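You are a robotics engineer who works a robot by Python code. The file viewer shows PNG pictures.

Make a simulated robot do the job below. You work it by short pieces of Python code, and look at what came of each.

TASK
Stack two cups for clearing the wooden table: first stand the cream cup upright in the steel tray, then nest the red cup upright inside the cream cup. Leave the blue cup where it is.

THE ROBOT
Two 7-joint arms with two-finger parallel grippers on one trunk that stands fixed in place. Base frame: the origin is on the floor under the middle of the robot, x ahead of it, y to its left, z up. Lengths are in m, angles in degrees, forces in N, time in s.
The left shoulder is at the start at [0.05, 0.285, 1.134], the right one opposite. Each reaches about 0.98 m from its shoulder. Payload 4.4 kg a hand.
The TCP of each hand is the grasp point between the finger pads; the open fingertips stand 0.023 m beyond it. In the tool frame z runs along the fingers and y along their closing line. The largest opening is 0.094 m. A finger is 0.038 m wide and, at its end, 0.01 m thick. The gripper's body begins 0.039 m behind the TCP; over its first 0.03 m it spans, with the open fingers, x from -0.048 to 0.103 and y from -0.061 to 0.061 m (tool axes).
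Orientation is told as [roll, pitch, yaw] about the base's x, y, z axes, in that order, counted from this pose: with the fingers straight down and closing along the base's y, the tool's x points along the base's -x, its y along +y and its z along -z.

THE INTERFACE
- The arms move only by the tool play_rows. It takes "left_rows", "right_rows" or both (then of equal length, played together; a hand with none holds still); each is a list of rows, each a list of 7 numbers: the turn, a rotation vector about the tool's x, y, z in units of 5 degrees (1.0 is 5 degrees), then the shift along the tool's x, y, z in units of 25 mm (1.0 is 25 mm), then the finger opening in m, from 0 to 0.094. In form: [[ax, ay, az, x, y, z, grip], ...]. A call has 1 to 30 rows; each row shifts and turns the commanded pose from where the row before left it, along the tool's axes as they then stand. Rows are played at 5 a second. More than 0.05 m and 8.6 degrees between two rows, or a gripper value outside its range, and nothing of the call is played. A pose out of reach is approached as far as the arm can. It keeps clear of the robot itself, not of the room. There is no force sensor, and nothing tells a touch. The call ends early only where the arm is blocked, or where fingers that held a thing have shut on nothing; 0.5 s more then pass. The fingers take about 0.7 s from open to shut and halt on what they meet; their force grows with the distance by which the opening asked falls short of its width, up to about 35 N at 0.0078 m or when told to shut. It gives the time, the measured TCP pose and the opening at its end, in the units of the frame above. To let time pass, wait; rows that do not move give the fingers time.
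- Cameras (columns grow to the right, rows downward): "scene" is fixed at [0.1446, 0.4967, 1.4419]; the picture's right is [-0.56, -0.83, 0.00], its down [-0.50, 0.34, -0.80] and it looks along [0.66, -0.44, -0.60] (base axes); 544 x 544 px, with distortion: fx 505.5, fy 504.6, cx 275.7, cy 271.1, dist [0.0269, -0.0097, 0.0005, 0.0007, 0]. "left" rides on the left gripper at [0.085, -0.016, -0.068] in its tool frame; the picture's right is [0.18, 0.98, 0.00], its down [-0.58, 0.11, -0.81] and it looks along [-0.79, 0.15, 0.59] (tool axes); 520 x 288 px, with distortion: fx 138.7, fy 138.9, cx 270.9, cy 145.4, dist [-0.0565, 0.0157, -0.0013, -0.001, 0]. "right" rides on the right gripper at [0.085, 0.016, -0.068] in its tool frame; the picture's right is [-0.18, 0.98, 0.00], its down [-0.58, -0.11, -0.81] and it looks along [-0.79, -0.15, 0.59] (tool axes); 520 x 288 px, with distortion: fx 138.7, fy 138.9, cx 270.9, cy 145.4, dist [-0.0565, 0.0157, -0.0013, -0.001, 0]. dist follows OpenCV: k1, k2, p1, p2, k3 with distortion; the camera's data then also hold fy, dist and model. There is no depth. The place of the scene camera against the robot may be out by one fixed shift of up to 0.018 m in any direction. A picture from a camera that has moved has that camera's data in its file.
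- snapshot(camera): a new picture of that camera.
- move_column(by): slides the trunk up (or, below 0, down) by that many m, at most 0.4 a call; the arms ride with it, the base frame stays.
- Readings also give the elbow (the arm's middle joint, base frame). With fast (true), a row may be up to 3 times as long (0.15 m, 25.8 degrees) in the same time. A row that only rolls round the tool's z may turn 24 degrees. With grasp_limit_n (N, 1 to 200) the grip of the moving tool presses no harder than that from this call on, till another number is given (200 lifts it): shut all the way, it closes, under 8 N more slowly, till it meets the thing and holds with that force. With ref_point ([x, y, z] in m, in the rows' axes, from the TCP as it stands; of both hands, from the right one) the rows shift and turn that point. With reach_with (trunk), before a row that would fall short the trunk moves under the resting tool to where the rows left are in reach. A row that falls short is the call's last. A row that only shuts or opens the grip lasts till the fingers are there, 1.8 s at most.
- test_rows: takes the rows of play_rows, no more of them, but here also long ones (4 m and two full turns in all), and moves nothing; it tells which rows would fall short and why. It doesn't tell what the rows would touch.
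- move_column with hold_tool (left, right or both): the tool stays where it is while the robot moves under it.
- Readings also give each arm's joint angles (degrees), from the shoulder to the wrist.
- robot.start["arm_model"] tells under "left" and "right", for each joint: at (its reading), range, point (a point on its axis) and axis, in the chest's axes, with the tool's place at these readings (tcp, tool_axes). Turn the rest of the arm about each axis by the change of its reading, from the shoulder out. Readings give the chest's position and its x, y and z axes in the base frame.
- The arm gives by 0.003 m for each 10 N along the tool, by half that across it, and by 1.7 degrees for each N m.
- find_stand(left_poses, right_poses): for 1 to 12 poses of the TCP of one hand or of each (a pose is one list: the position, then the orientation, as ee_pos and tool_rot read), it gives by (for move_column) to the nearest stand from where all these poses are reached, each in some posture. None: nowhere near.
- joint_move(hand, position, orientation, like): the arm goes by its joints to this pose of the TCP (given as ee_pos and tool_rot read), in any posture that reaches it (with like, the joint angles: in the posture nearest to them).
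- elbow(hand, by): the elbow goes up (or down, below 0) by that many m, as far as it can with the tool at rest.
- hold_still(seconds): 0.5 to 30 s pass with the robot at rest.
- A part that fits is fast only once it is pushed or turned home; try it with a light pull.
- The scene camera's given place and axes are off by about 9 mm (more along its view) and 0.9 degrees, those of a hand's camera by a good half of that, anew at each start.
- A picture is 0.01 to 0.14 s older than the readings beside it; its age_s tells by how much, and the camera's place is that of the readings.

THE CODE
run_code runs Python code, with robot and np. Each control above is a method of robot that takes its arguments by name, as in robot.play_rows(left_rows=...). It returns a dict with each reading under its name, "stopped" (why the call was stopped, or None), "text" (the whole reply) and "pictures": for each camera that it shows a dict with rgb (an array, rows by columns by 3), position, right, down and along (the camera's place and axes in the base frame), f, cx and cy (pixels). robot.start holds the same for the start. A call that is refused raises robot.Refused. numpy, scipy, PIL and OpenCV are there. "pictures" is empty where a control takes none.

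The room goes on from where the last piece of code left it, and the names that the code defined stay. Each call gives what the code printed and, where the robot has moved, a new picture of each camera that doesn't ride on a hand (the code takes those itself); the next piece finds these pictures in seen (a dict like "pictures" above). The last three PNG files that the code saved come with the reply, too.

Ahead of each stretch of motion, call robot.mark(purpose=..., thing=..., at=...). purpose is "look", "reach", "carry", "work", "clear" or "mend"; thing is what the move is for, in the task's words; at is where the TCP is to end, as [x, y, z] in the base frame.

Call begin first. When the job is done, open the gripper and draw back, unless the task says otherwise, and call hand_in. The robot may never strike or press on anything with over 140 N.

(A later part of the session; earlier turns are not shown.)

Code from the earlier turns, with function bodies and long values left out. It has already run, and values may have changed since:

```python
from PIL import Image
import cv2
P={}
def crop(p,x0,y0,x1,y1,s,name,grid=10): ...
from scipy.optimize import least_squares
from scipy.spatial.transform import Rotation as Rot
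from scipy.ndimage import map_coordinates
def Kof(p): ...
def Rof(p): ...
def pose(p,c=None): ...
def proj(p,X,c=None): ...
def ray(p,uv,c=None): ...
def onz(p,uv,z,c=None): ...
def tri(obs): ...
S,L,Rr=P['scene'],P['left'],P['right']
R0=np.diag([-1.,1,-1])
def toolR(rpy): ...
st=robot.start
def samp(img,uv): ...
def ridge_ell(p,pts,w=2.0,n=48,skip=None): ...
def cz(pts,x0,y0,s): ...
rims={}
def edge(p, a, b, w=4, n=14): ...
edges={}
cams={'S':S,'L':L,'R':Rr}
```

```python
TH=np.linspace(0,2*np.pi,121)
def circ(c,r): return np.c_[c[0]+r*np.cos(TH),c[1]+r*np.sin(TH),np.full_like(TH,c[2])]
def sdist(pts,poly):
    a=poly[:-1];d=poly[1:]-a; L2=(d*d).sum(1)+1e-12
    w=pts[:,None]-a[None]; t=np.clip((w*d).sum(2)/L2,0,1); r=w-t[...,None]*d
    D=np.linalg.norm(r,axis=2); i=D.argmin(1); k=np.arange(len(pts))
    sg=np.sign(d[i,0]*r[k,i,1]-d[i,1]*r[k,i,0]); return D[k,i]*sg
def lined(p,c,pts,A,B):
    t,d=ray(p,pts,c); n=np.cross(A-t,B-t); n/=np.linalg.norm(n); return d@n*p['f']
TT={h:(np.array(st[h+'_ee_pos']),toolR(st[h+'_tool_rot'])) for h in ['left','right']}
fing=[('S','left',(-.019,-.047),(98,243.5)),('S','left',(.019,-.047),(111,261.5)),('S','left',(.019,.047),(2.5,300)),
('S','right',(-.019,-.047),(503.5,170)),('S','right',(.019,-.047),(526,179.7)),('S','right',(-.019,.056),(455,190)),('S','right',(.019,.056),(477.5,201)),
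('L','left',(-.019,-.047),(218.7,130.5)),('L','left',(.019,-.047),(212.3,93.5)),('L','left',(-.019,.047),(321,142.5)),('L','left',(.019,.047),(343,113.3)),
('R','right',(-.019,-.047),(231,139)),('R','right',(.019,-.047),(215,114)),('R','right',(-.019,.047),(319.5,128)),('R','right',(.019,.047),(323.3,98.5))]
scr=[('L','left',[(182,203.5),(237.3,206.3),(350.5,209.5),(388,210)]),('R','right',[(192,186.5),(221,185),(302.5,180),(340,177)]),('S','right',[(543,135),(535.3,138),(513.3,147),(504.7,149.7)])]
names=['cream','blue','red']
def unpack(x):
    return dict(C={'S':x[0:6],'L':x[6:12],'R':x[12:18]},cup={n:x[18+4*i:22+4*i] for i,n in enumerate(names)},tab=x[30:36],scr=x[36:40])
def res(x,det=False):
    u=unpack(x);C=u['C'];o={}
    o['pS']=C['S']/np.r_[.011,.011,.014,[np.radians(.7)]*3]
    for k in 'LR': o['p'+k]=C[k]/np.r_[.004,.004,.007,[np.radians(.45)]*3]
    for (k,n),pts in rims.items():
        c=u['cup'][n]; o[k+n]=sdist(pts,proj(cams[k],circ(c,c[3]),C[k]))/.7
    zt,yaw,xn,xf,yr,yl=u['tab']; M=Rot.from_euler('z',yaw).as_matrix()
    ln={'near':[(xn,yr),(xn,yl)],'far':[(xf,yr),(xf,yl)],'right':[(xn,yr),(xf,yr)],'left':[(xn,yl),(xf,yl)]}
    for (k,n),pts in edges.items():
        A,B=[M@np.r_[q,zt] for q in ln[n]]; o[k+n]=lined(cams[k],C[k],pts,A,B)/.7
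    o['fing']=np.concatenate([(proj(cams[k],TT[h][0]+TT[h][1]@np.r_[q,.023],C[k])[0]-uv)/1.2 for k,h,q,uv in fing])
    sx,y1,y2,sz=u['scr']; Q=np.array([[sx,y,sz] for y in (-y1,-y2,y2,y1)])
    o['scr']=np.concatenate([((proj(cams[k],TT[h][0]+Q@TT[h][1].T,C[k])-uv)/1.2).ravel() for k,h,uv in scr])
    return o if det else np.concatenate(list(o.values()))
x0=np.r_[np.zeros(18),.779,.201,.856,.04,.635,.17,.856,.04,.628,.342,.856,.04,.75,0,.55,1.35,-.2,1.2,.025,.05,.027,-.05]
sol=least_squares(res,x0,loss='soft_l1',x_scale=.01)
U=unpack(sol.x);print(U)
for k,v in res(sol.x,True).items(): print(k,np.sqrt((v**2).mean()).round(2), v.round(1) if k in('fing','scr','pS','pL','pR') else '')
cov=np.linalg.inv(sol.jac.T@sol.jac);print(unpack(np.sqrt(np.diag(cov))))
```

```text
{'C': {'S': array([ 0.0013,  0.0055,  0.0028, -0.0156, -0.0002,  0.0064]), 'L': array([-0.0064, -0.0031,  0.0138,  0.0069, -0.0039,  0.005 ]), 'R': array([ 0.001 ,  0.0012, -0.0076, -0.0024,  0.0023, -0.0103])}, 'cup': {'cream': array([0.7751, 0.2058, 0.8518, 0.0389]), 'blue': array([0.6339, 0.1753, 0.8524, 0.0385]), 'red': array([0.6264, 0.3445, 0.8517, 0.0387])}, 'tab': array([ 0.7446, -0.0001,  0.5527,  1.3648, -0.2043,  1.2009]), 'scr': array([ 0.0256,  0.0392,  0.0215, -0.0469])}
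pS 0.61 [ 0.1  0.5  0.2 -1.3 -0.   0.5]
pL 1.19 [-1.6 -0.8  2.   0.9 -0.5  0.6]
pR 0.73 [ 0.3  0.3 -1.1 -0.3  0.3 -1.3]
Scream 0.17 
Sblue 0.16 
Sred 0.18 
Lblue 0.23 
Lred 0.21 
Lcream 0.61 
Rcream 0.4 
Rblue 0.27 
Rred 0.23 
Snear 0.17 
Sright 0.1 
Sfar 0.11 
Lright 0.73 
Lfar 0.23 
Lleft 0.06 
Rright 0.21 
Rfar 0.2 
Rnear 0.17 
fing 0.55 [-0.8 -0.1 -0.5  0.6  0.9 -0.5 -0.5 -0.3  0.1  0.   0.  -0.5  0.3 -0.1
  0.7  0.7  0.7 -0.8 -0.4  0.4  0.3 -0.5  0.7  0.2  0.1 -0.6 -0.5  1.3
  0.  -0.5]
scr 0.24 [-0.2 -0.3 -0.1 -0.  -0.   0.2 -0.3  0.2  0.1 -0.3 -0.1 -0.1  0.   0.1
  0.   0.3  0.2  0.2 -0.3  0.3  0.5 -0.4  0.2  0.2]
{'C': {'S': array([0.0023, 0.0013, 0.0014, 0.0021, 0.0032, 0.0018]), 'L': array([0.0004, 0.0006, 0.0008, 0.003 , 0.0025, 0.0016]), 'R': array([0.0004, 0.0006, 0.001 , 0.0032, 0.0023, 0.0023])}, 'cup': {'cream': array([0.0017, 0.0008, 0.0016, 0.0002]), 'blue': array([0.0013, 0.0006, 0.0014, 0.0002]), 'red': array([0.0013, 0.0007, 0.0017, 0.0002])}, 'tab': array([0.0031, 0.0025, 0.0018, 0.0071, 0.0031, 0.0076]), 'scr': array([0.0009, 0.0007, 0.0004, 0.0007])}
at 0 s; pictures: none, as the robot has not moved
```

```python
C=U['C'];zt=U['tab'][0]
def overlay(p,c,curves,box,s,name):
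    x0,y0,x1,y1=box; a=crop(p,x0,y0,x1,y1,s,name)
    for X,col in curves:
        uv=(proj(p,X,c)-[x0-.5,y0-.5])*s
        cv2.polylines(a,[np.round(uv*16).astype(np.int32)],False,col,1,cv2.LINE_AA,4)
    Image.fromarray(a).save(name); return a
# silhouette radius vs height
def silh(p,c,cup,uv):
    t,d=ray(p,uv,c); out=[]
    for dd in d:
        s=((cup[:2]-t[:2])@dd[:2])/(dd[:2]@dd[:2]); X=t+s*dd; out.append((np.linalg.norm(X[:2]-cup[:2]),X[2]))
    return np.array(out)
for n in ['red','blue','cream']:
    cup=U['cup'][n]; t=pose(S,C['S'])[1]; v=cup[:2]-t[:2]; v/=np.linalg.norm(v); nn=np.array([-v[1],v[0]])
    rows=[]
    for z in np.arange(.75,.853,.01):
        rr=[]
        for sg in (1,-1):
            r=np.linspace(.024,.045,211); X=np.c_[cup[:2]+sg*r[:,None]*nn,np.full_like(r,z)]
            g=np.linalg.norm(np.gradient(samp(S['rgb'],proj(S,X,C['S'])),axis=0),axis=1); rr.append(r[g.argmax()])
        rows.append((z,*rr,sum(rr)))
    print(n);print(np.array(rows))
for nm,ob in {'nr':[('S',(345.5,252)),('R',(277,121.5)),('L',(80.5,73.8))],'fr':[('S',(295,201)),('R',(276.8,154.3)),('L',(120,125))],'fl':[('S',(228.5,217.5)),('R',(309.5,154.3)),('L',(163.5,132.7))],'nl':[('S',(271,275)),('L',(146,88.5))]}.items():
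    print(nm,tri([(cams[k],uv,C[k]) for k,uv in ob]))
cv=[]
for n in names:
    c=U['cup'][n]; cv+=[(circ(c,.0403),(0,255,0)),(circ([c[0],c[1],zt],.030),(0,255,0))]
overlay(S,C['S'],cv,(135,265,315,455),6,'a.png');overlay(L,C['L'],cv,(70,0,260,140),6,'b.png');overlay(Rr,C['R'],cv,(265,20,520,165),5,'c.png');
```

```text
red
[[0.75   0.0321 0.0324 0.0645]
 [0.76   0.0323 0.0329 0.0652]
 [0.77   0.033  0.0338 0.0668]
 [0.78   0.0338 0.0345 0.0683]
 [0.79   0.0347 0.0351 0.0698]
 [0.8    0.0351 0.0357 0.0708]
 [0.81   0.0365 0.024  0.0605]
 [0.82   0.0329 0.0323 0.0652]
 [0.83   0.0366 0.0364 0.073 ]
 [0.84   0.0393 0.042  0.0813]
 [0.85   0.0393 0.0397 0.079 ]]
blue
[[0.75   0.0317 0.0316 0.0633]
 [0.76   0.0323 0.0328 0.0651]
 [0.77   0.0325 0.0332 0.0657]
 [0.78   0.0335 0.0341 0.0676]
 [0.79   0.034  0.0345 0.0685]
 [0.8    0.0347 0.0351 0.0698]
 [0.81   0.0358 0.036  0.0718]
 [0.82   0.0283 0.0277 0.056 ]
 [0.83   0.0349 0.035  0.0699]
 [0.84   0.0385 0.0387 0.0772]
 [0.85   0.0402 0.0402 0.0804]]
cream
[[0.75   0.0328 0.0339 0.0667]
 [0.76   0.0333 0.0345 0.0678]
 [0.77   0.0333 0.035  0.0683]
 [0.78   0.0337 0.0356 0.0693]
 [0.79   0.0347 0.0361 0.0708]
 [0.8    0.0359 0.0344 0.0703]
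 [0.81   0.0364 0.0351 0.0715]
 [0.82   0.0372 0.024  0.0612]
 [0.83   0.0284 0.0275 0.0559]
 [0.84   0.0346 0.0389 0.0735]
 [0.85   0.0372 0.041  0.0782]]
nr (array([ 0.8117, -0.141 ,  0.775 ]), [array([0.5, 0.9]), array([0.1, 0.8]), array([ 0.1, -0.4])])
fr (array([ 1.0532, -0.1767,  0.7787]), [array([0.4, 0.5]), array([0. , 0.5]), array([ 0.2, -0.2])])
fl (array([1.083 , 0.0026, 0.7765]), [array([0.3, 0.8]), array([0. , 0.1]), array([-0.1,  0.4])])
nl (array([0.8261, 0.0502, 0.786 ]), [array([-0.3,  1. ]), array([-0.5,  0.4])])
at 0 s; pictures: a.png, b.png, c.png
```

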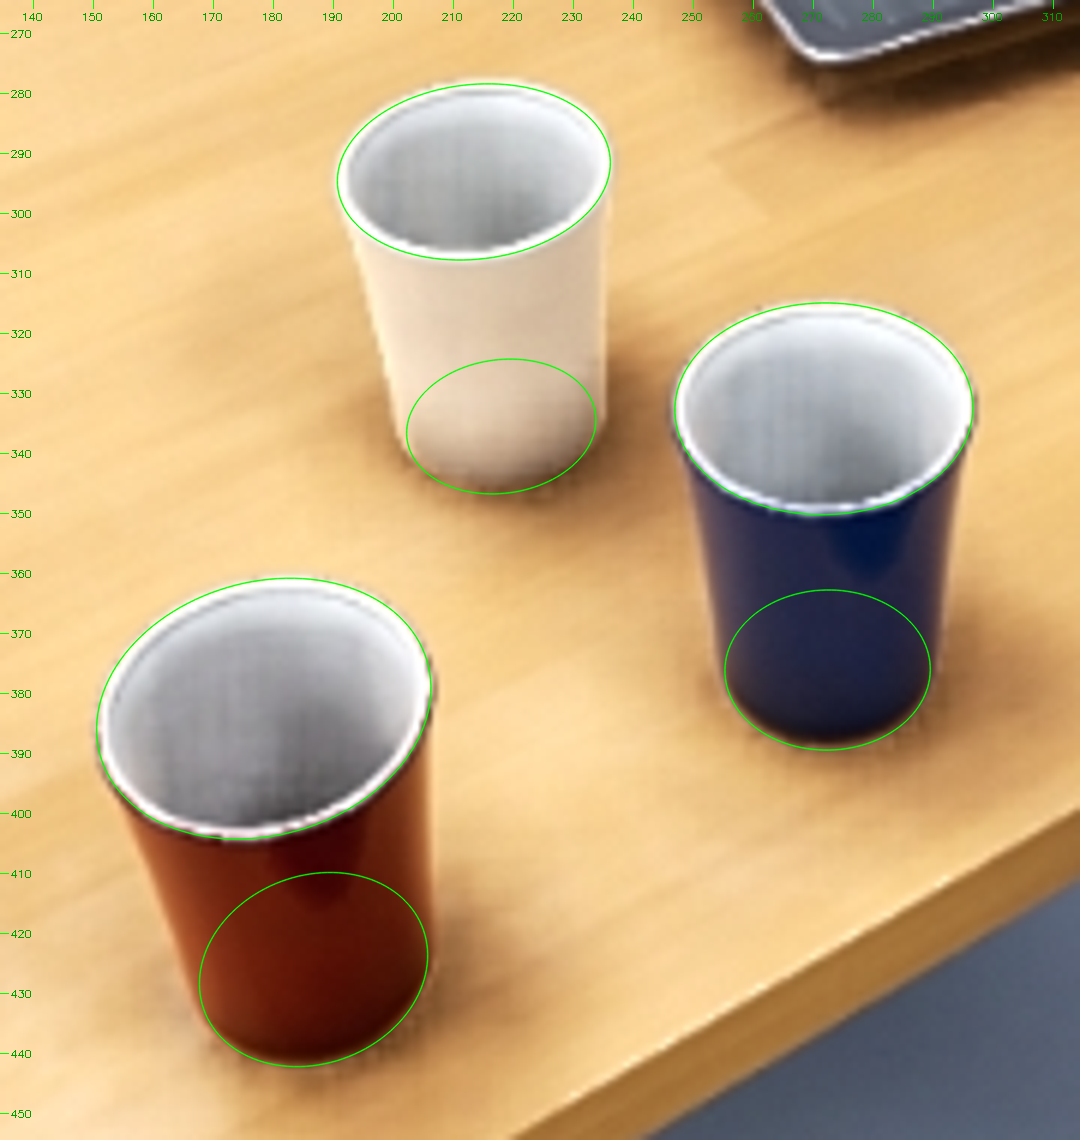

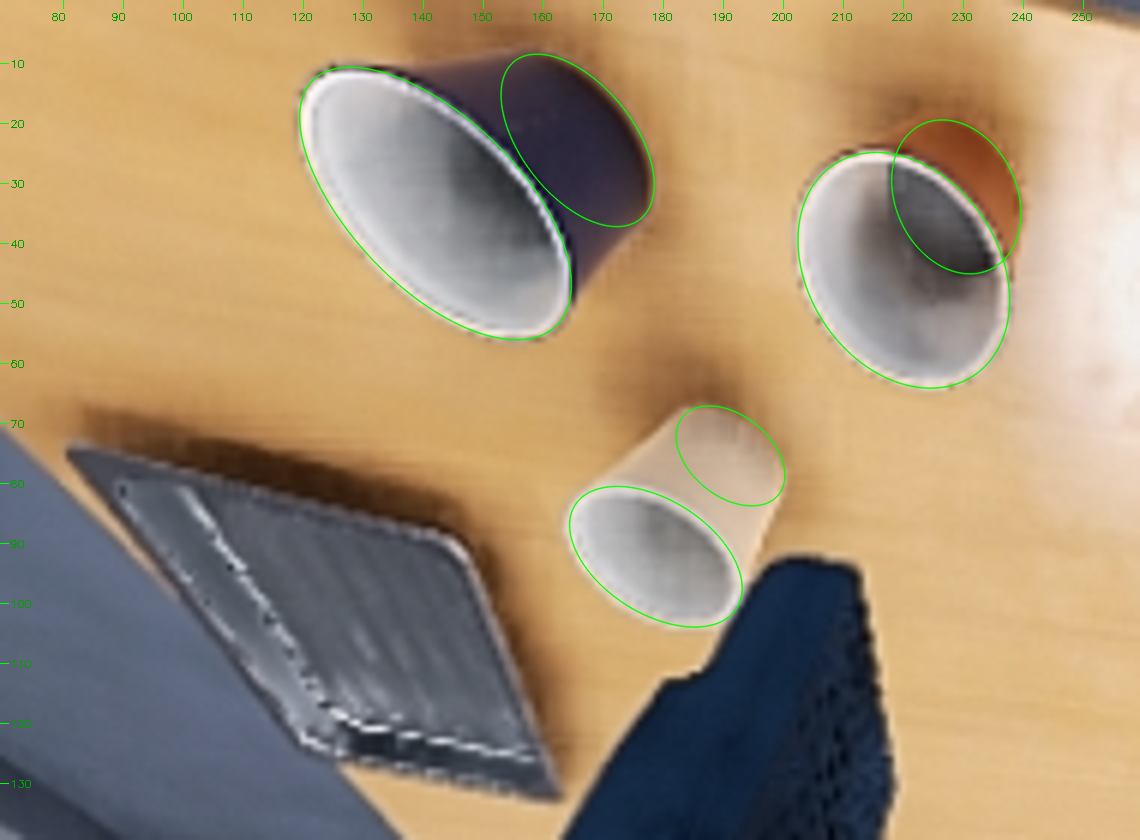

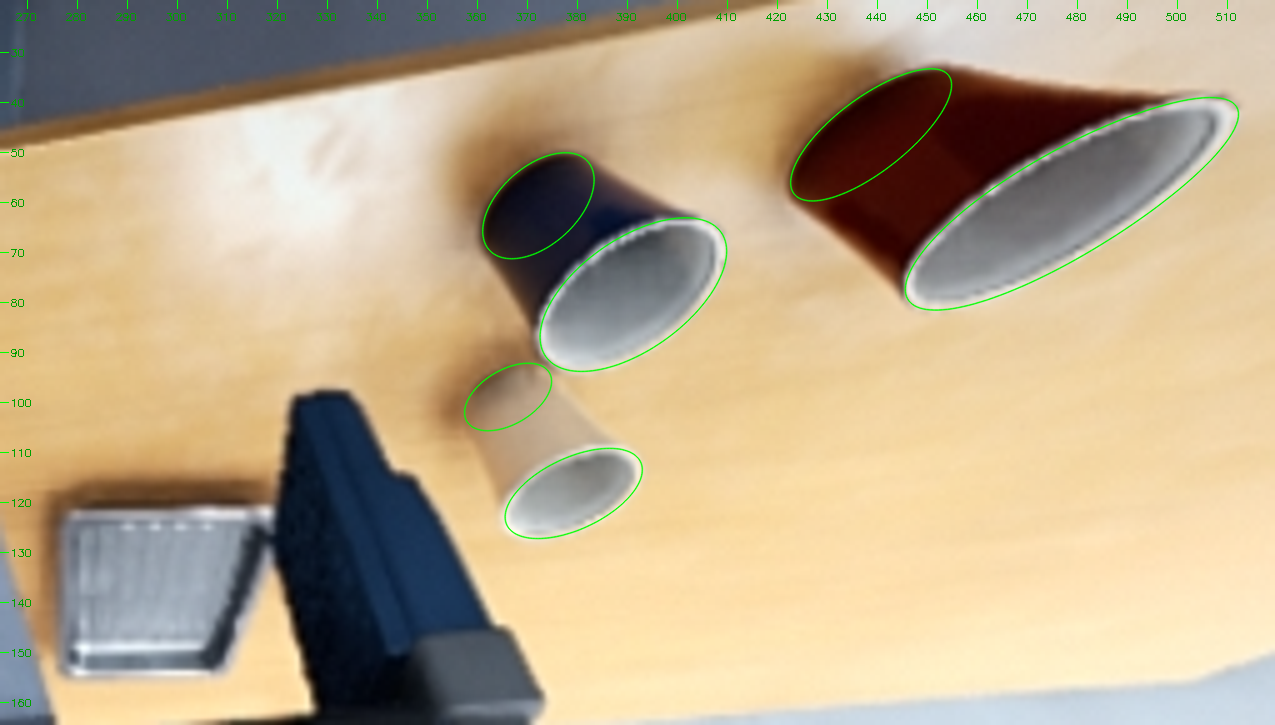

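```python
from scipy.interpolate import CubicSpline, PchipInterpolator
from scipy.ndimage import gaussian_filter1d
from scipy.spatial.transform import Slerp
def rows_from(poses,grips):
    out=[]
    for (p0,Ra),(p1,Rb),g in zip(poses[:-1],poses[1:],grips):
        out.append([*(np.degrees(Rot.from_matrix(Ra.T@Rb).as_rotvec())/5),*(Ra.T@(p1-p0)/.025),g])
    return [[float(v) for v in r] for r in out]
def HP(p,yaw,pitch=-45): return (np.array(p,float),toolR([0,pitch,yaw]))
def cur(r): return (np.array(r['right_ee_pos']),toolR(r['right_tool_rot']))
cr=U['cup']['cream'][:3];rd=U['cup']['red'][:3];bl=U['cup']['blue'][:3]
spot=np.array([.915,-.064])
way=[cur(st),HP(cr+[-.02,-.04,.06],62),HP(cr,62),HP(cr+[0,0,.07],62),HP([*spot,.925],20),HP([*spot,.855],20),HP([spot[0]-.05,spot[1]-.02,.94],20),
HP(rd+[-.03,-.035,.08],50),HP(rd+[0,0,.01],50),HP(rd+[0,0,.15],50),HP([*spot,1.0],20),HP([*spot,.885],20)]
r=robot.test_rows(right_rows=rows_from(way,[.094]*20));print(r['text'])
sh=np.array([.05,-.285,1.134])
for p,R in way: print(p,np.linalg.norm(p-.162*R[:,2]-sh).round(3))
# tray
print(onz(S,[(345.5,252),(295,201),(228.5,217.5),(271,275)],.777,C['S']))
print('floor',onz(S,[(243,230),(293,218),(329,255)],.751,C['S']))
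overlay(S,C['S'],[(circ([*spot,.751],.0315),(0,255,0)),(circ([*spot,.855],.04),(0,255,0))],(215,170,365,290),7,'a.png');
overlay(Rr,C['R'],[(circ([*spot,.751],.0315),(0,255,0))],(265,105,335,165),12,'b.png');
overlay(L,C['L'],[(circ([*spot,.751],.0315),(0,255,0))],(70,60,175,140),9,'c.png');
```

```text
right hand would fall short: row 1, 2, 3, 4 (row 1: joint 7 at its end (1 is at the shoulder); short by 0.042 m and 7.0 degrees; another posture of the arm reaches the last pose; with reach_with the robot looks for a place from which the rows are in reach)
[ 0.4995 -0.1095  1.1168] 0.504
[0.7551 0.1658 0.9118] 0.747
[0.7751 0.2058 0.8518] 0.794
[0.7751 0.2058 0.9218] 0.782
[ 0.915 -0.064  0.925] 0.785
[ 0.915 -0.064  0.855] 0.796
[ 0.865 -0.084  0.94 ] 0.73
[0.5964 0.3095 0.9317] 0.699
[0.6264 0.3445 0.8617] 0.756
[0.6264 0.3445 1.0017] 0.739
[ 0.915 -0.064  1.   ] 0.779
[ 0.915 -0.064  0.885] 0.79
[[ 0.8128 -0.1403  0.777 ]
 [ 1.0583 -0.1793  0.777 ]
 [ 1.086   0.0017  0.777 ]
 [ 0.8379  0.0418  0.777 ]]
floor [[ 1.0526 -0.0183  0.751 ]
 [ 1.028  -0.1517  0.751 ]
 [ 0.8515 -0.1267  0.751 ]]
at 0 s; pictures: scene, a.png, b.png, c.png
```

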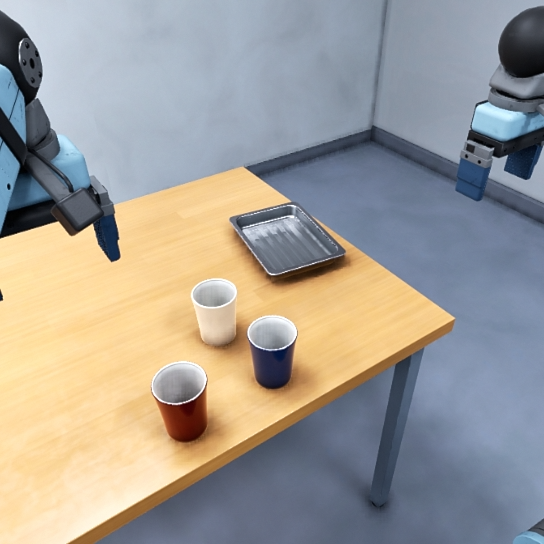

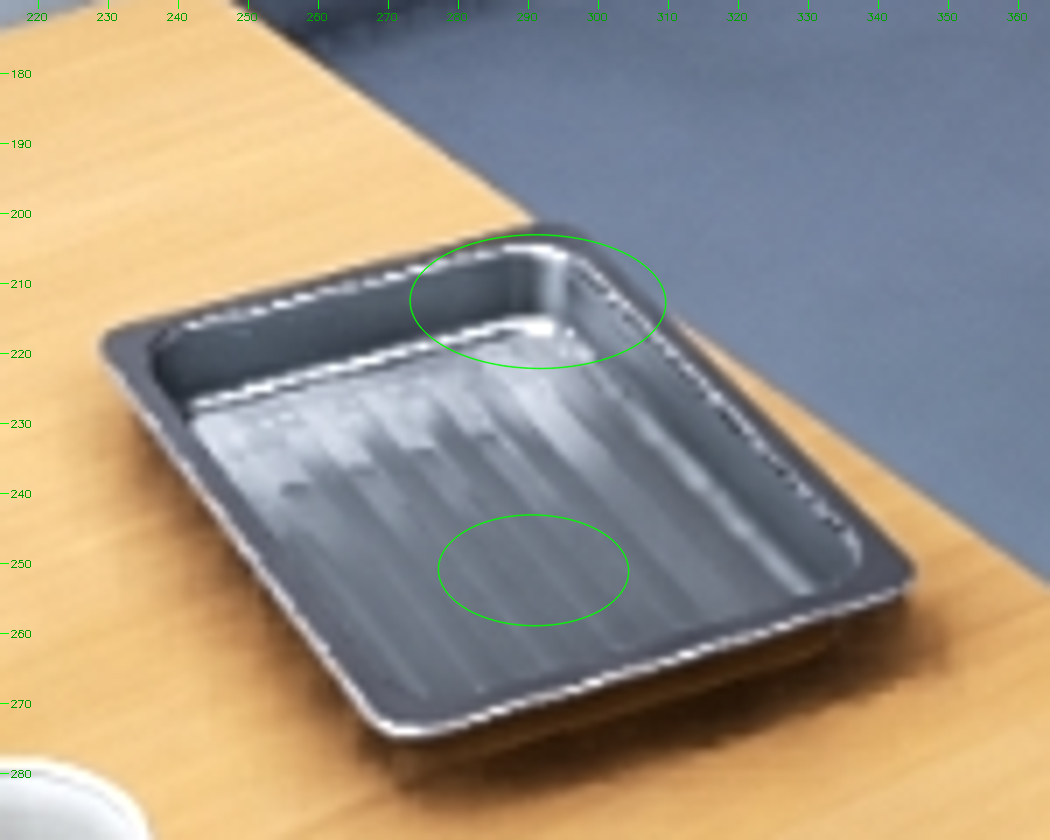

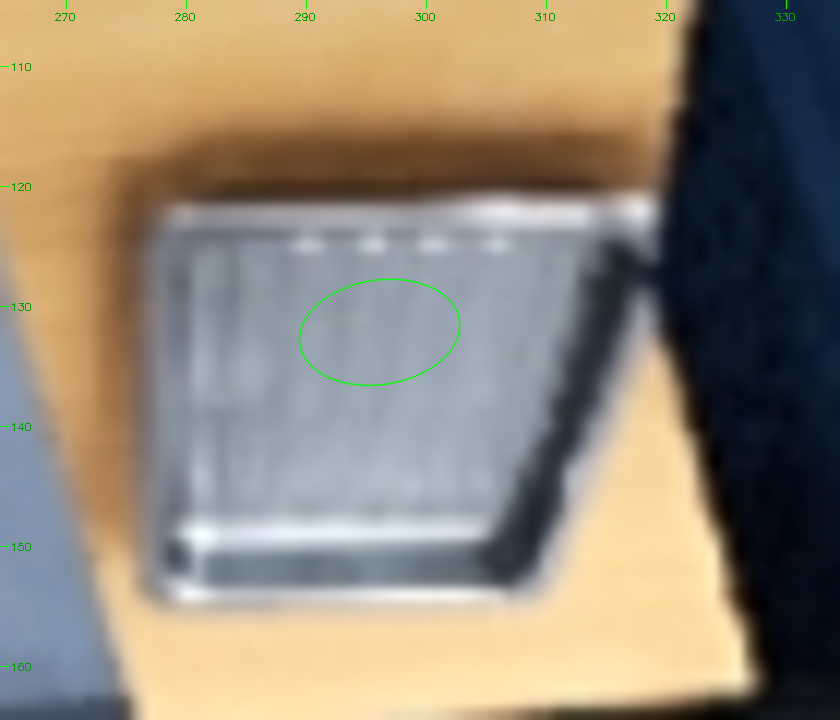

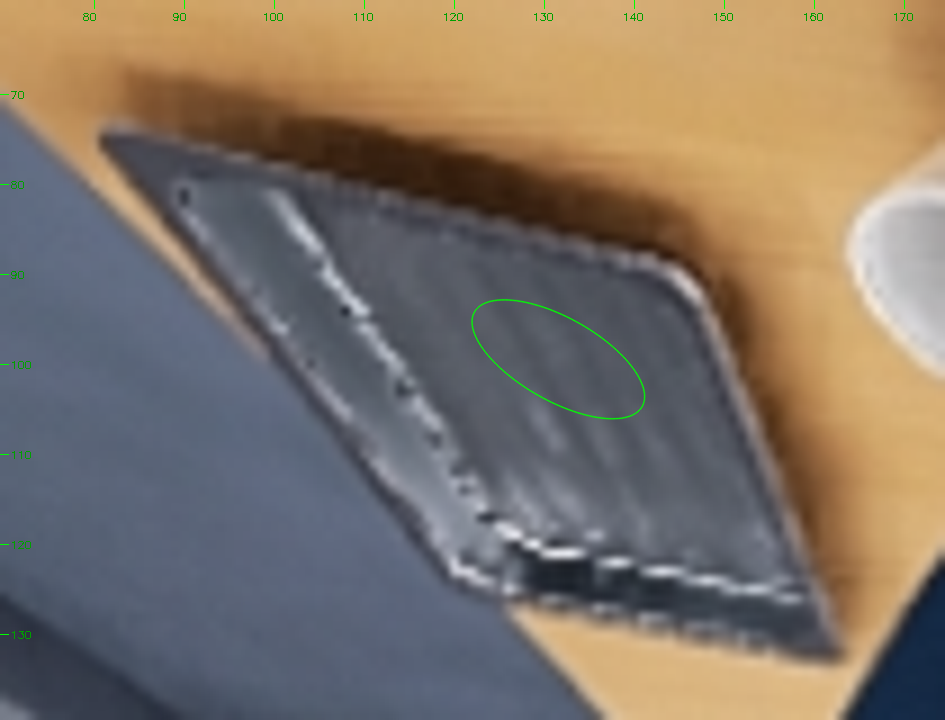

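```python
FL=np.diag([-1.,-1,1])
def HF(p,yaw,pitch=-45): return (np.array(p,float),toolR([0,pitch,yaw])@FL)
way=[cur(st),HF(cr+[-.03,-.025,.06],42),HF(cr,42),HF(cr+[0,0,.07],42),HF([*spot,.925],20),HF([*spot,.855],20),HF([spot[0]-.05,spot[1]-.02,.94],20),
HF(rd+[-.03,-.035,.08],45),HF(rd+[0,0,.01],45),HF(rd+[0,0,.15],45),HF([*spot,1.0],20),HF([*spot,.885],20)]
rw=rows_from(way,[.094]*20);print(np.array(rw[0]))
r=robot.test_rows(right_rows=rw);print(r['text']);print({k:v for k,v in r.items() if k not in('text','pictures')})
AM=st['arm_model']['right'];ch=np.array(st['chest position'])
def fk(q):
    R=np.eye(3);t=np.zeros(3);pts=[]
    for i in range(7):
        p=np.array(AM['point'][i]);a=np.array(AM['axis'][i]);pts.append(R@p+t+ch)
        Ri=Rot.from_rotvec(a*np.radians(q[i]-AM['at'][i])).as_matrix(); t=t+R@(p-Ri@p);R=R@Ri
    return R@np.array(AM['tcp'])+t+ch,R@np.array(AM['tool_axes']).T,np.array(pts)
def ikstep(q,p,Rt):
    def e(q):
        a,b,_=fk(q);return np.r_[a-p,.3*Rot.from_matrix(b@Rt.T).as_rotvec()]
    for _ in range(5):
        e0=e(q);J=np.array([(e(q+.01*np.eye(7)[i])-e0)/.01 for i in range(7)]).T;q=q-np.linalg.pinv(J)@e0
    return q
q=np.array(AM['at'])
for k,((p0,Ra),(p1,Rb)) in enumerate(zip(way[:-1],way[1:])):
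    v=Rot.from_matrix(Ra.T@Rb).as_rotvec()
    for s in np.linspace(0,1,11)[1:]:
        q=ikstep(q,p0+(p1-p0)*s,Ra@Rot.from_rotvec(v*s).as_matrix())
        if k==0: print('  ',q.round(0),fk(q)[2][5])
    print(q.round(0),fk(q)[2][3])
```

```text
[-10.7021   4.1081  25.8371  -9.8231  11.611    8.1999   0.094 ]
every row is in reach
{'stopped': None, 'every row is in reach': ''}
   [ 83.  26. -64. 105. -88. 109. -88.] [ 0.5281 -0.0961  1.2575]
   [ 80.  23. -64. 101. -90. 103. -78.] [ 0.5531 -0.0831  1.2346]
   [ 78.  21. -64.  97. -94.  97. -68.] [ 0.5744 -0.0694  1.2103]
   [ 75.  18. -64.  93. -98.  90. -57.] [ 0.5922 -0.0542  1.1849]
   [  73.   15.  -64.   89. -103.   84.  -46.] [ 0.607  -0.0366  1.1585]
   [  71.   12.  -64.   85. -109.   78.  -35.] [ 0.6193 -0.016   1.1316]
   [  69.    8.  -64.   81. -115.   72.  -23.] [0.6299 0.0082 1.1045]
   [  67.    4.  -64.   75. -123.   66.  -10.] [0.6396 0.0363 1.0777]
   [  66.   -1.  -64.   68. -131.   61.    3.] [0.6493 0.0684 1.0516]
   [  65.   -7.  -63.   59. -140.   57.   17.] [0.66   0.1041 1.0264]
[  65.   -7.  -63.   59. -140.   57.   17.] [ 0.4281 -0.217   0.9666]
[  65.  -14.  -63.   41. -138.   47.   10.] [ 0.4166 -0.1635  0.9709]
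[  69.  -13.  -62.   46. -136.   53.   12.] [ 0.4298 -0.1727  0.9966]
[  72.    2.  -56.   39. -136.   51.   12.] [ 0.4517 -0.2857  1.0149]
[  69.    0.  -56.   33. -136.   44.   10.] [ 0.4438 -0.2697  0.9916]
[  67.   12.  -56.   60. -139.   59.   21.] [ 0.4361 -0.3523  0.986 ]
[  63.  -17.  -70.   69. -149.   66.   33.] [ 0.4052 -0.1466  0.9595]
[  61.  -23.  -71.   51. -150.   54.   29.] [ 0.3832 -0.1022  0.9569]
[  71.  -24.  -65.   57. -144.   65.   28.] [ 0.4081 -0.0998  1.0186]
[  76.    3.  -53.   42. -136.   57.   12.] [ 0.4595 -0.289   1.0451]
[  69.    1.  -55.   36. -137.   48.   11.] [ 0.4463 -0.2765  0.9982]
at 0 s; pictures: scene
```

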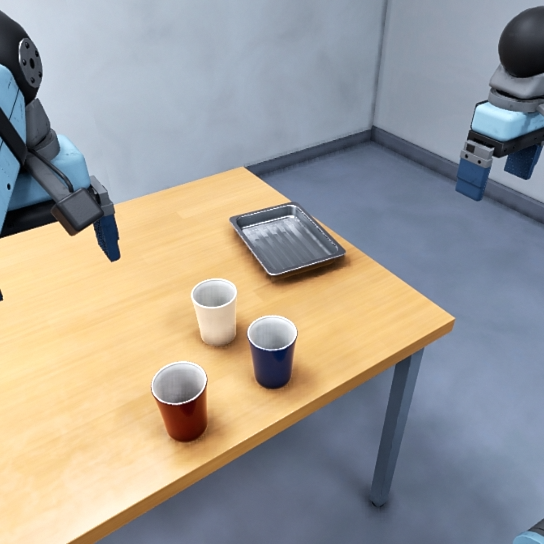

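```python
def plan(way,vmax=.04,wmax=8.0,blend=.02,ramp=3,nmin=3):
    # dense polyline in 'row units', corners rounded, ease in and out
    seg=[]
    for (p0,Ra),(p1,Rb) in zip(way[:-1],way[1:]):
        seg.append(max(np.linalg.norm(p1-p0)/vmax,np.degrees(Rot.from_matrix(Ra.T@Rb).magnitude())/wmax,1e-6))
    k=np.r_[0,np.cumsum(seg)];Lt=k[-1];s=np.linspace(0,Lt,801)
    Pp=np.array([w[0] for w in way]);D=np.stack([np.interp(s,k,Pp[:,i]) for i in range(3)],1)
    if len(way)>2:
        E=np.r_[2*D[0]-D[:0:-1],D,2*D[-1]-D[-2::-1]];D=gaussian_filter1d(E,min(blend/vmax/Lt*800,190),axis=0)[800:1601]
    sl=Slerp(k,Rot.from_matrix([w[1] for w in way]))
    n=nmin
    while True:
        i=np.arange(n)+.5;v=np.minimum(1,np.minimum(i,n-i)/ramp)
        if v.sum()>=Lt:break
        n+=1
    u=np.clip(np.r_[0,np.cumsum(v)]/v.sum()*Lt,0,Lt)
    return [(np.array([np.interp(x,s,D[:,i]) for i in range(3)]),sl(x).as_matrix()) for x in u]
def boxpts(x,y,z,n=5): return np.array([[a,b,c] for a in np.linspace(*x,n) for b in np.linspace(*y,n) for c in np.linspace(*z,n)])
HAND=np.r_[boxpts((-.048,.103),(-.061,.061),(-.11,-.039),9),boxpts((-.019,.019),(.047,.06),(-.039,.023)),boxpts((-.019,.019),(-.06,-.047),(-.039,.023)),boxpts((-.055,.055),(-.055,.055),(-.21,-.11))]
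def clear(poses,c,pts=HAND):
    out=[]
    for p,R in poses:
        X=p+pts@R.T;out.append(np.hypot(np.maximum(np.linalg.norm(X[:,:2]-c[:2],axis=1)-.04,0),np.maximum(X[:,2]-c[2],0)).min())
    return np.array(out).round(3)
def hd(yaw): return np.array([np.cos(np.radians(yaw)),np.sin(np.radians(yaw)),0])
Z=np.array([0,0,1.])
pre=cr-.03*hd(45)+.06*Z
ps=plan([cur(st),HF(pre,45)],wmax=8.4)
# a slight arch keeps the hand high until it is near
for i,(p,R) in enumerate(ps):
    f=np.linalg.norm(p[:2]-ps[0][0][:2])/np.linalg.norm(ps[-1][0][:2]-ps[0][0][:2]);p[2]+=.12*f*(1-f)
print(len(ps),clear(ps,bl),clear(ps,cr));print(clear([HF(cr+.003*Z,45)],bl),clear([HF(cr+.003*Z,45)],cr))
rw=rows_from(ps,[.094]*40);print(np.array(rw));print(robot.test_rows(right_rows=rw)['text'])
```

```text
21 [0.322 0.319 0.31  0.296 0.281 0.266 0.252 0.238 0.225 0.212 0.194 0.17
 0.145 0.12  0.098 0.082 0.068 0.054 0.054 0.056 0.053] [0.403 0.399 0.388 0.369 0.347 0.326 0.305 0.285 0.265 0.245 0.225 0.204
 0.184 0.163 0.141 0.118 0.094 0.069 0.048 0.037 0.034]
[0.013] [0.007]
[[-0.1027  0.0425  0.248  -0.0998  0.1153  0.0338  0.094 ]
 [-0.3081  0.1276  0.7439 -0.2921  0.3514  0.1089  0.094 ]
 [-0.5136  0.2127  1.2398 -0.4504  0.6104  0.2109  0.094 ]
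 [-0.6163  0.2553  1.4878 -0.465   0.7726  0.3079  0.094 ]
 [-0.6163  0.2553  1.4878 -0.3719  0.8053  0.3741  0.094 ]
 [-0.6163  0.2553  1.4878 -0.2784  0.8208  0.4433  0.094 ]
 [-0.6163  0.2553  1.4878 -0.1871  0.8192  0.5147  0.094 ]
 [-0.6163  0.2553  1.4878 -0.1001  0.8011  0.587   0.094 ]
 [-0.6163  0.2553  1.4878 -0.0199  0.7675  0.6592  0.094 ]
 [-0.6163  0.2553  1.4878  0.0517  0.7196  0.7303  0.094 ]
 [-0.6163  0.2553  1.4878  0.1129  0.659   0.7993  0.094 ]
 [-0.6163  0.2553  1.4878  0.1623  0.5876  0.8652  0.094 ]
 [-0.6163  0.2553  1.4878  0.1985  0.5075  0.9272  0.094 ]
 [-0.6163  0.2553  1.4878  0.221   0.4208  0.9846  0.094 ]
 [-0.6163  0.2553  1.4878  0.2291  0.33    1.0367  0.094 ]
 [-0.6163  0.2553  1.4878  0.2227  0.2375  1.0832  0.094 ]
 [-0.6163  0.2553  1.4878  0.2021  0.1457  1.1236  0.094 ]
 [-0.5136  0.2127  1.2398  0.1414  0.0475  0.9632  0.094 ]
 [-0.3081  0.1276  0.7439  0.0676 -0.0065  0.5879  0.094 ]
 [-0.1027  0.0425  0.248   0.0187 -0.0088  0.1974  0.094 ]]
every row is in reach
at 0 s; pictures: scene
```

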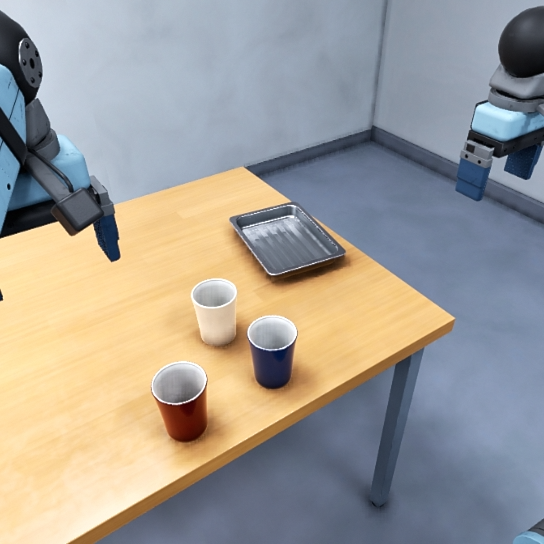

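```python
def show(r): print({k:r[k] for k in r if k.startswith('right') or k in('stopped','clock','chest position','left_ee_pos')})
def snap():
    return {k:robot.snapshot(camera=c)['pictures'][c] for k,c in (('S','scene'),('L','left'),('R','right'))}
robot.mark(purpose='reach',thing='cream cup',at=[float(v) for v in cr+.003*Z])
r=robot.play_rows(right_rows=rw);show(r);print(pre)
cmd=ps[-1];print(np.degrees(Rot.from_matrix(cur(r)[1].T@cmd[1]).as_rotvec()))
Q1=snap()
cv=[(circ(U['cup'][n],.0387),(255,0,0)) for n in names]
overlay(Q1['R'],C['R'],cv,(0,0,520,288),3,'a.png');overlay(Q1['L'],C['L'],cv,(0,0,300,200),4,'b.png');
```

```text
{'stopped': None, 'clock': 4.5, 'left_ee_pos': [0.5673, 0.4594, 1.1714], 'right_ee_pos': [0.7531, 0.1855, 0.9115], 'right_tool_rot': [-0.2, 44.8, -135.0], 'right_width': 0.094, 'right_joint angles': [73.2, -5.1, -77.1, 56.0, -124.5, 48.7, 18.3], 'right_elbow': [0.4519, -0.2275, 1.0184], "right joints allow a turn about the tool's z of": [170.0, -200.0], 'chest position': [-0.0013, 0.0004, 1.1352]}
[0.7539 0.1846 0.9118]
[-0.2     0.2    -0.0003]
at 4 s; pictures: scene, a.png, b.png
```

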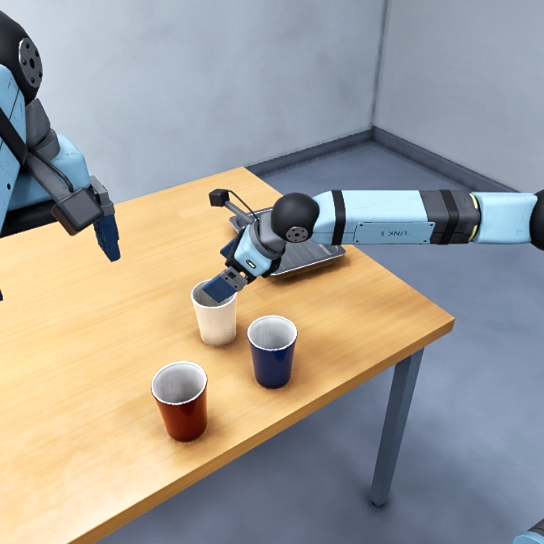

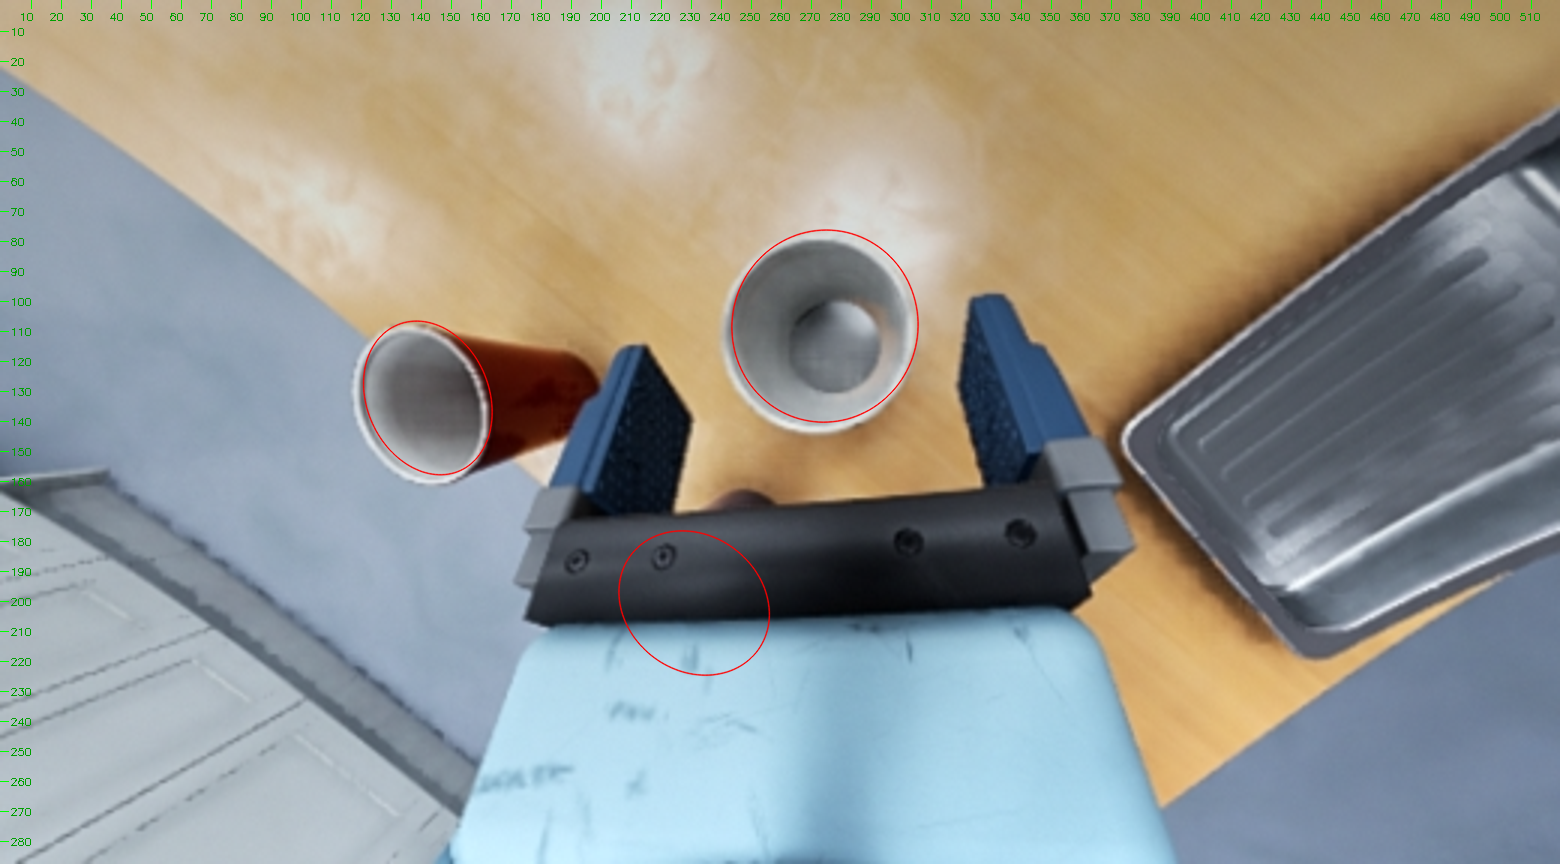

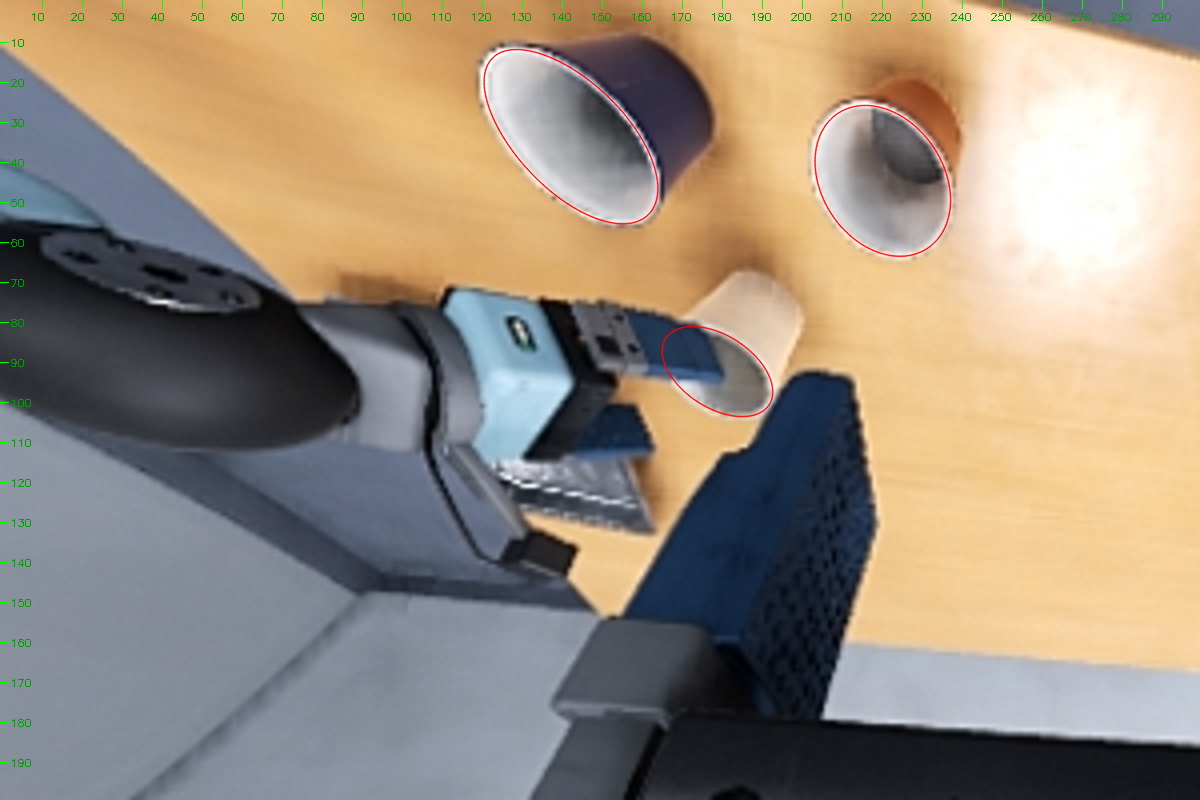

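```python
cams['R1']=Q1['R']
rims['R1','cream']=ridge_ell(Q1['R'],proj(Q1['R'],circ(U['cup']['cream'],.0395),C['R'])[:-1:10]+[-1.3,1.7],w=2.2)
rims['R1','red']=ridge_ell(Q1['R'],proj(Q1['R'],circ(U['cup']['red'],.0392),C['R'])[:-1:10]+[-1.8,1.7],w=2)
edges['R1','near']=edge(Q1['R'],(5,25),(115,104),3,10)
edges['R1','right']=edge(Q1['R'],(392,265),(495,195),3,10)
def res(x,det=False):
    u=unpack(x);C=u['C'];o={}
    o['pS']=C['S']/np.r_[.011,.011,.014,[np.radians(.7)]*3]
    for k in 'LR': o['p'+k]=C[k]/np.r_[.004,.004,.007,[np.radians(.45)]*3]
    for (k,n),pts in rims.items():
        c=u['cup'][n]; o[k+n]=sdist(pts,proj(cams[k],circ(c,c[3]),C[k[0]]))/.7
    zt,yaw,xn,xf,yr,yl=u['tab']; M=Rot.from_euler('z',yaw).as_matrix()
    ln={'near':[(xn,yr),(xn,yl)],'far':[(xf,yr),(xf,yl)],'right':[(xn,yr),(xf,yr)],'left':[(xn,yl),(xf,yl)]}
    for (k,n),pts in edges.items():
        A,B=[M@np.r_[q,zt] for q in ln[n]]; o[k+n]=lined(cams[k],C[k[0]],pts,A,B)/.7
    o['fing']=np.concatenate([(proj(cams[k],TT[h][0]+TT[h][1]@np.r_[q,.023],C[k[0]])[0]-uv)/1.2 for k,h,q,uv in fing])
    sx,y1,y2,sz=u['scr']; Q=np.array([[sx,y,sz] for y in (-y1,-y2,y2,y1)])
    o['scr']=np.concatenate([((proj(cams[k],TT[h][0]+Q@TT[h][1].T,C[k])-uv)/1.2).ravel() for k,h,uv in scr])
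    return o if det else np.concatenate(list(o.values()))
sol=least_squares(res,sol.x,loss='soft_l1',x_scale=.01)
U=unpack(sol.x);print(U);C=U['C']
for k,v in res(sol.x,True).items(): print(k,np.sqrt((v**2).mean()).round(2),end='; ')
cv=[]
for n in names:
    c=U['cup'][n]; cv+=[(circ(c,.0403),(0,255,0)),(circ(c,.037),(255,0,0)),(circ([c[0],c[1],U['tab'][0]],.031),(0,255,0))]
def fingcv(T,R,w):
    return [(T+np.array([[-.019,s*y,-.02],[-.019,s*y,.023],[.019,s*y,.023],[.019,s*y,-.02]])@R.T,(255,0,255)) for s in(1,-1) for y in (w/2,w/2+.01)]
crop(Q1['R'],105,65,320,175,7,'a.png');overlay(Q1['R'],C['R'],cv,(105,65,320,175),7,'b.png');overlay(Q1['S'],C['S'],cv+fingcv(*cur(r),.094),(170,215,310,355),7,'c.png');
```

```text
{'C': {'S': array([ 0.0015,  0.0048,  0.0032, -0.0165,  0.0003,  0.0061]), 'L': array([-0.0063, -0.0032,  0.0131,  0.009 , -0.005 ,  0.0049]), 'R': array([ 0.0008,  0.001 , -0.0085,  0.0006,  0.0048, -0.0074])}, 'cup': {'cream': array([0.7722, 0.2064, 0.8539, 0.0389]), 'blue': array([0.6316, 0.176 , 0.8545, 0.0384]), 'red': array([0.6238, 0.3446, 0.8545, 0.0385])}, 'tab': array([ 0.7479, -0.0001,  0.5502,  1.3567, -0.201 ,  1.1935]), 'scr': array([ 0.026 ,  0.0394,  0.0216, -0.0471])}
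pS 0.62; pL 1.21; pR 0.69; Scream 0.2; Sblue 0.17; Sred 0.21; Lblue 0.23; Lred 0.24; Lcream 0.64; Rcream 0.4; Rblue 0.29; Rred 0.31; R1cream 1.16; R1red 0.23; Snear 0.18; Sright 0.18; Sfar 0.1; Lright 0.72; Lfar 0.06; Lleft 0.05; Rright 0.2; Rfar 0.22; Rnear 0.17; R1near 0.11; R1right 0.4; fing 0.7; scr 0.26;
at 4 s; pictures: a.png, b.png, c.png
```

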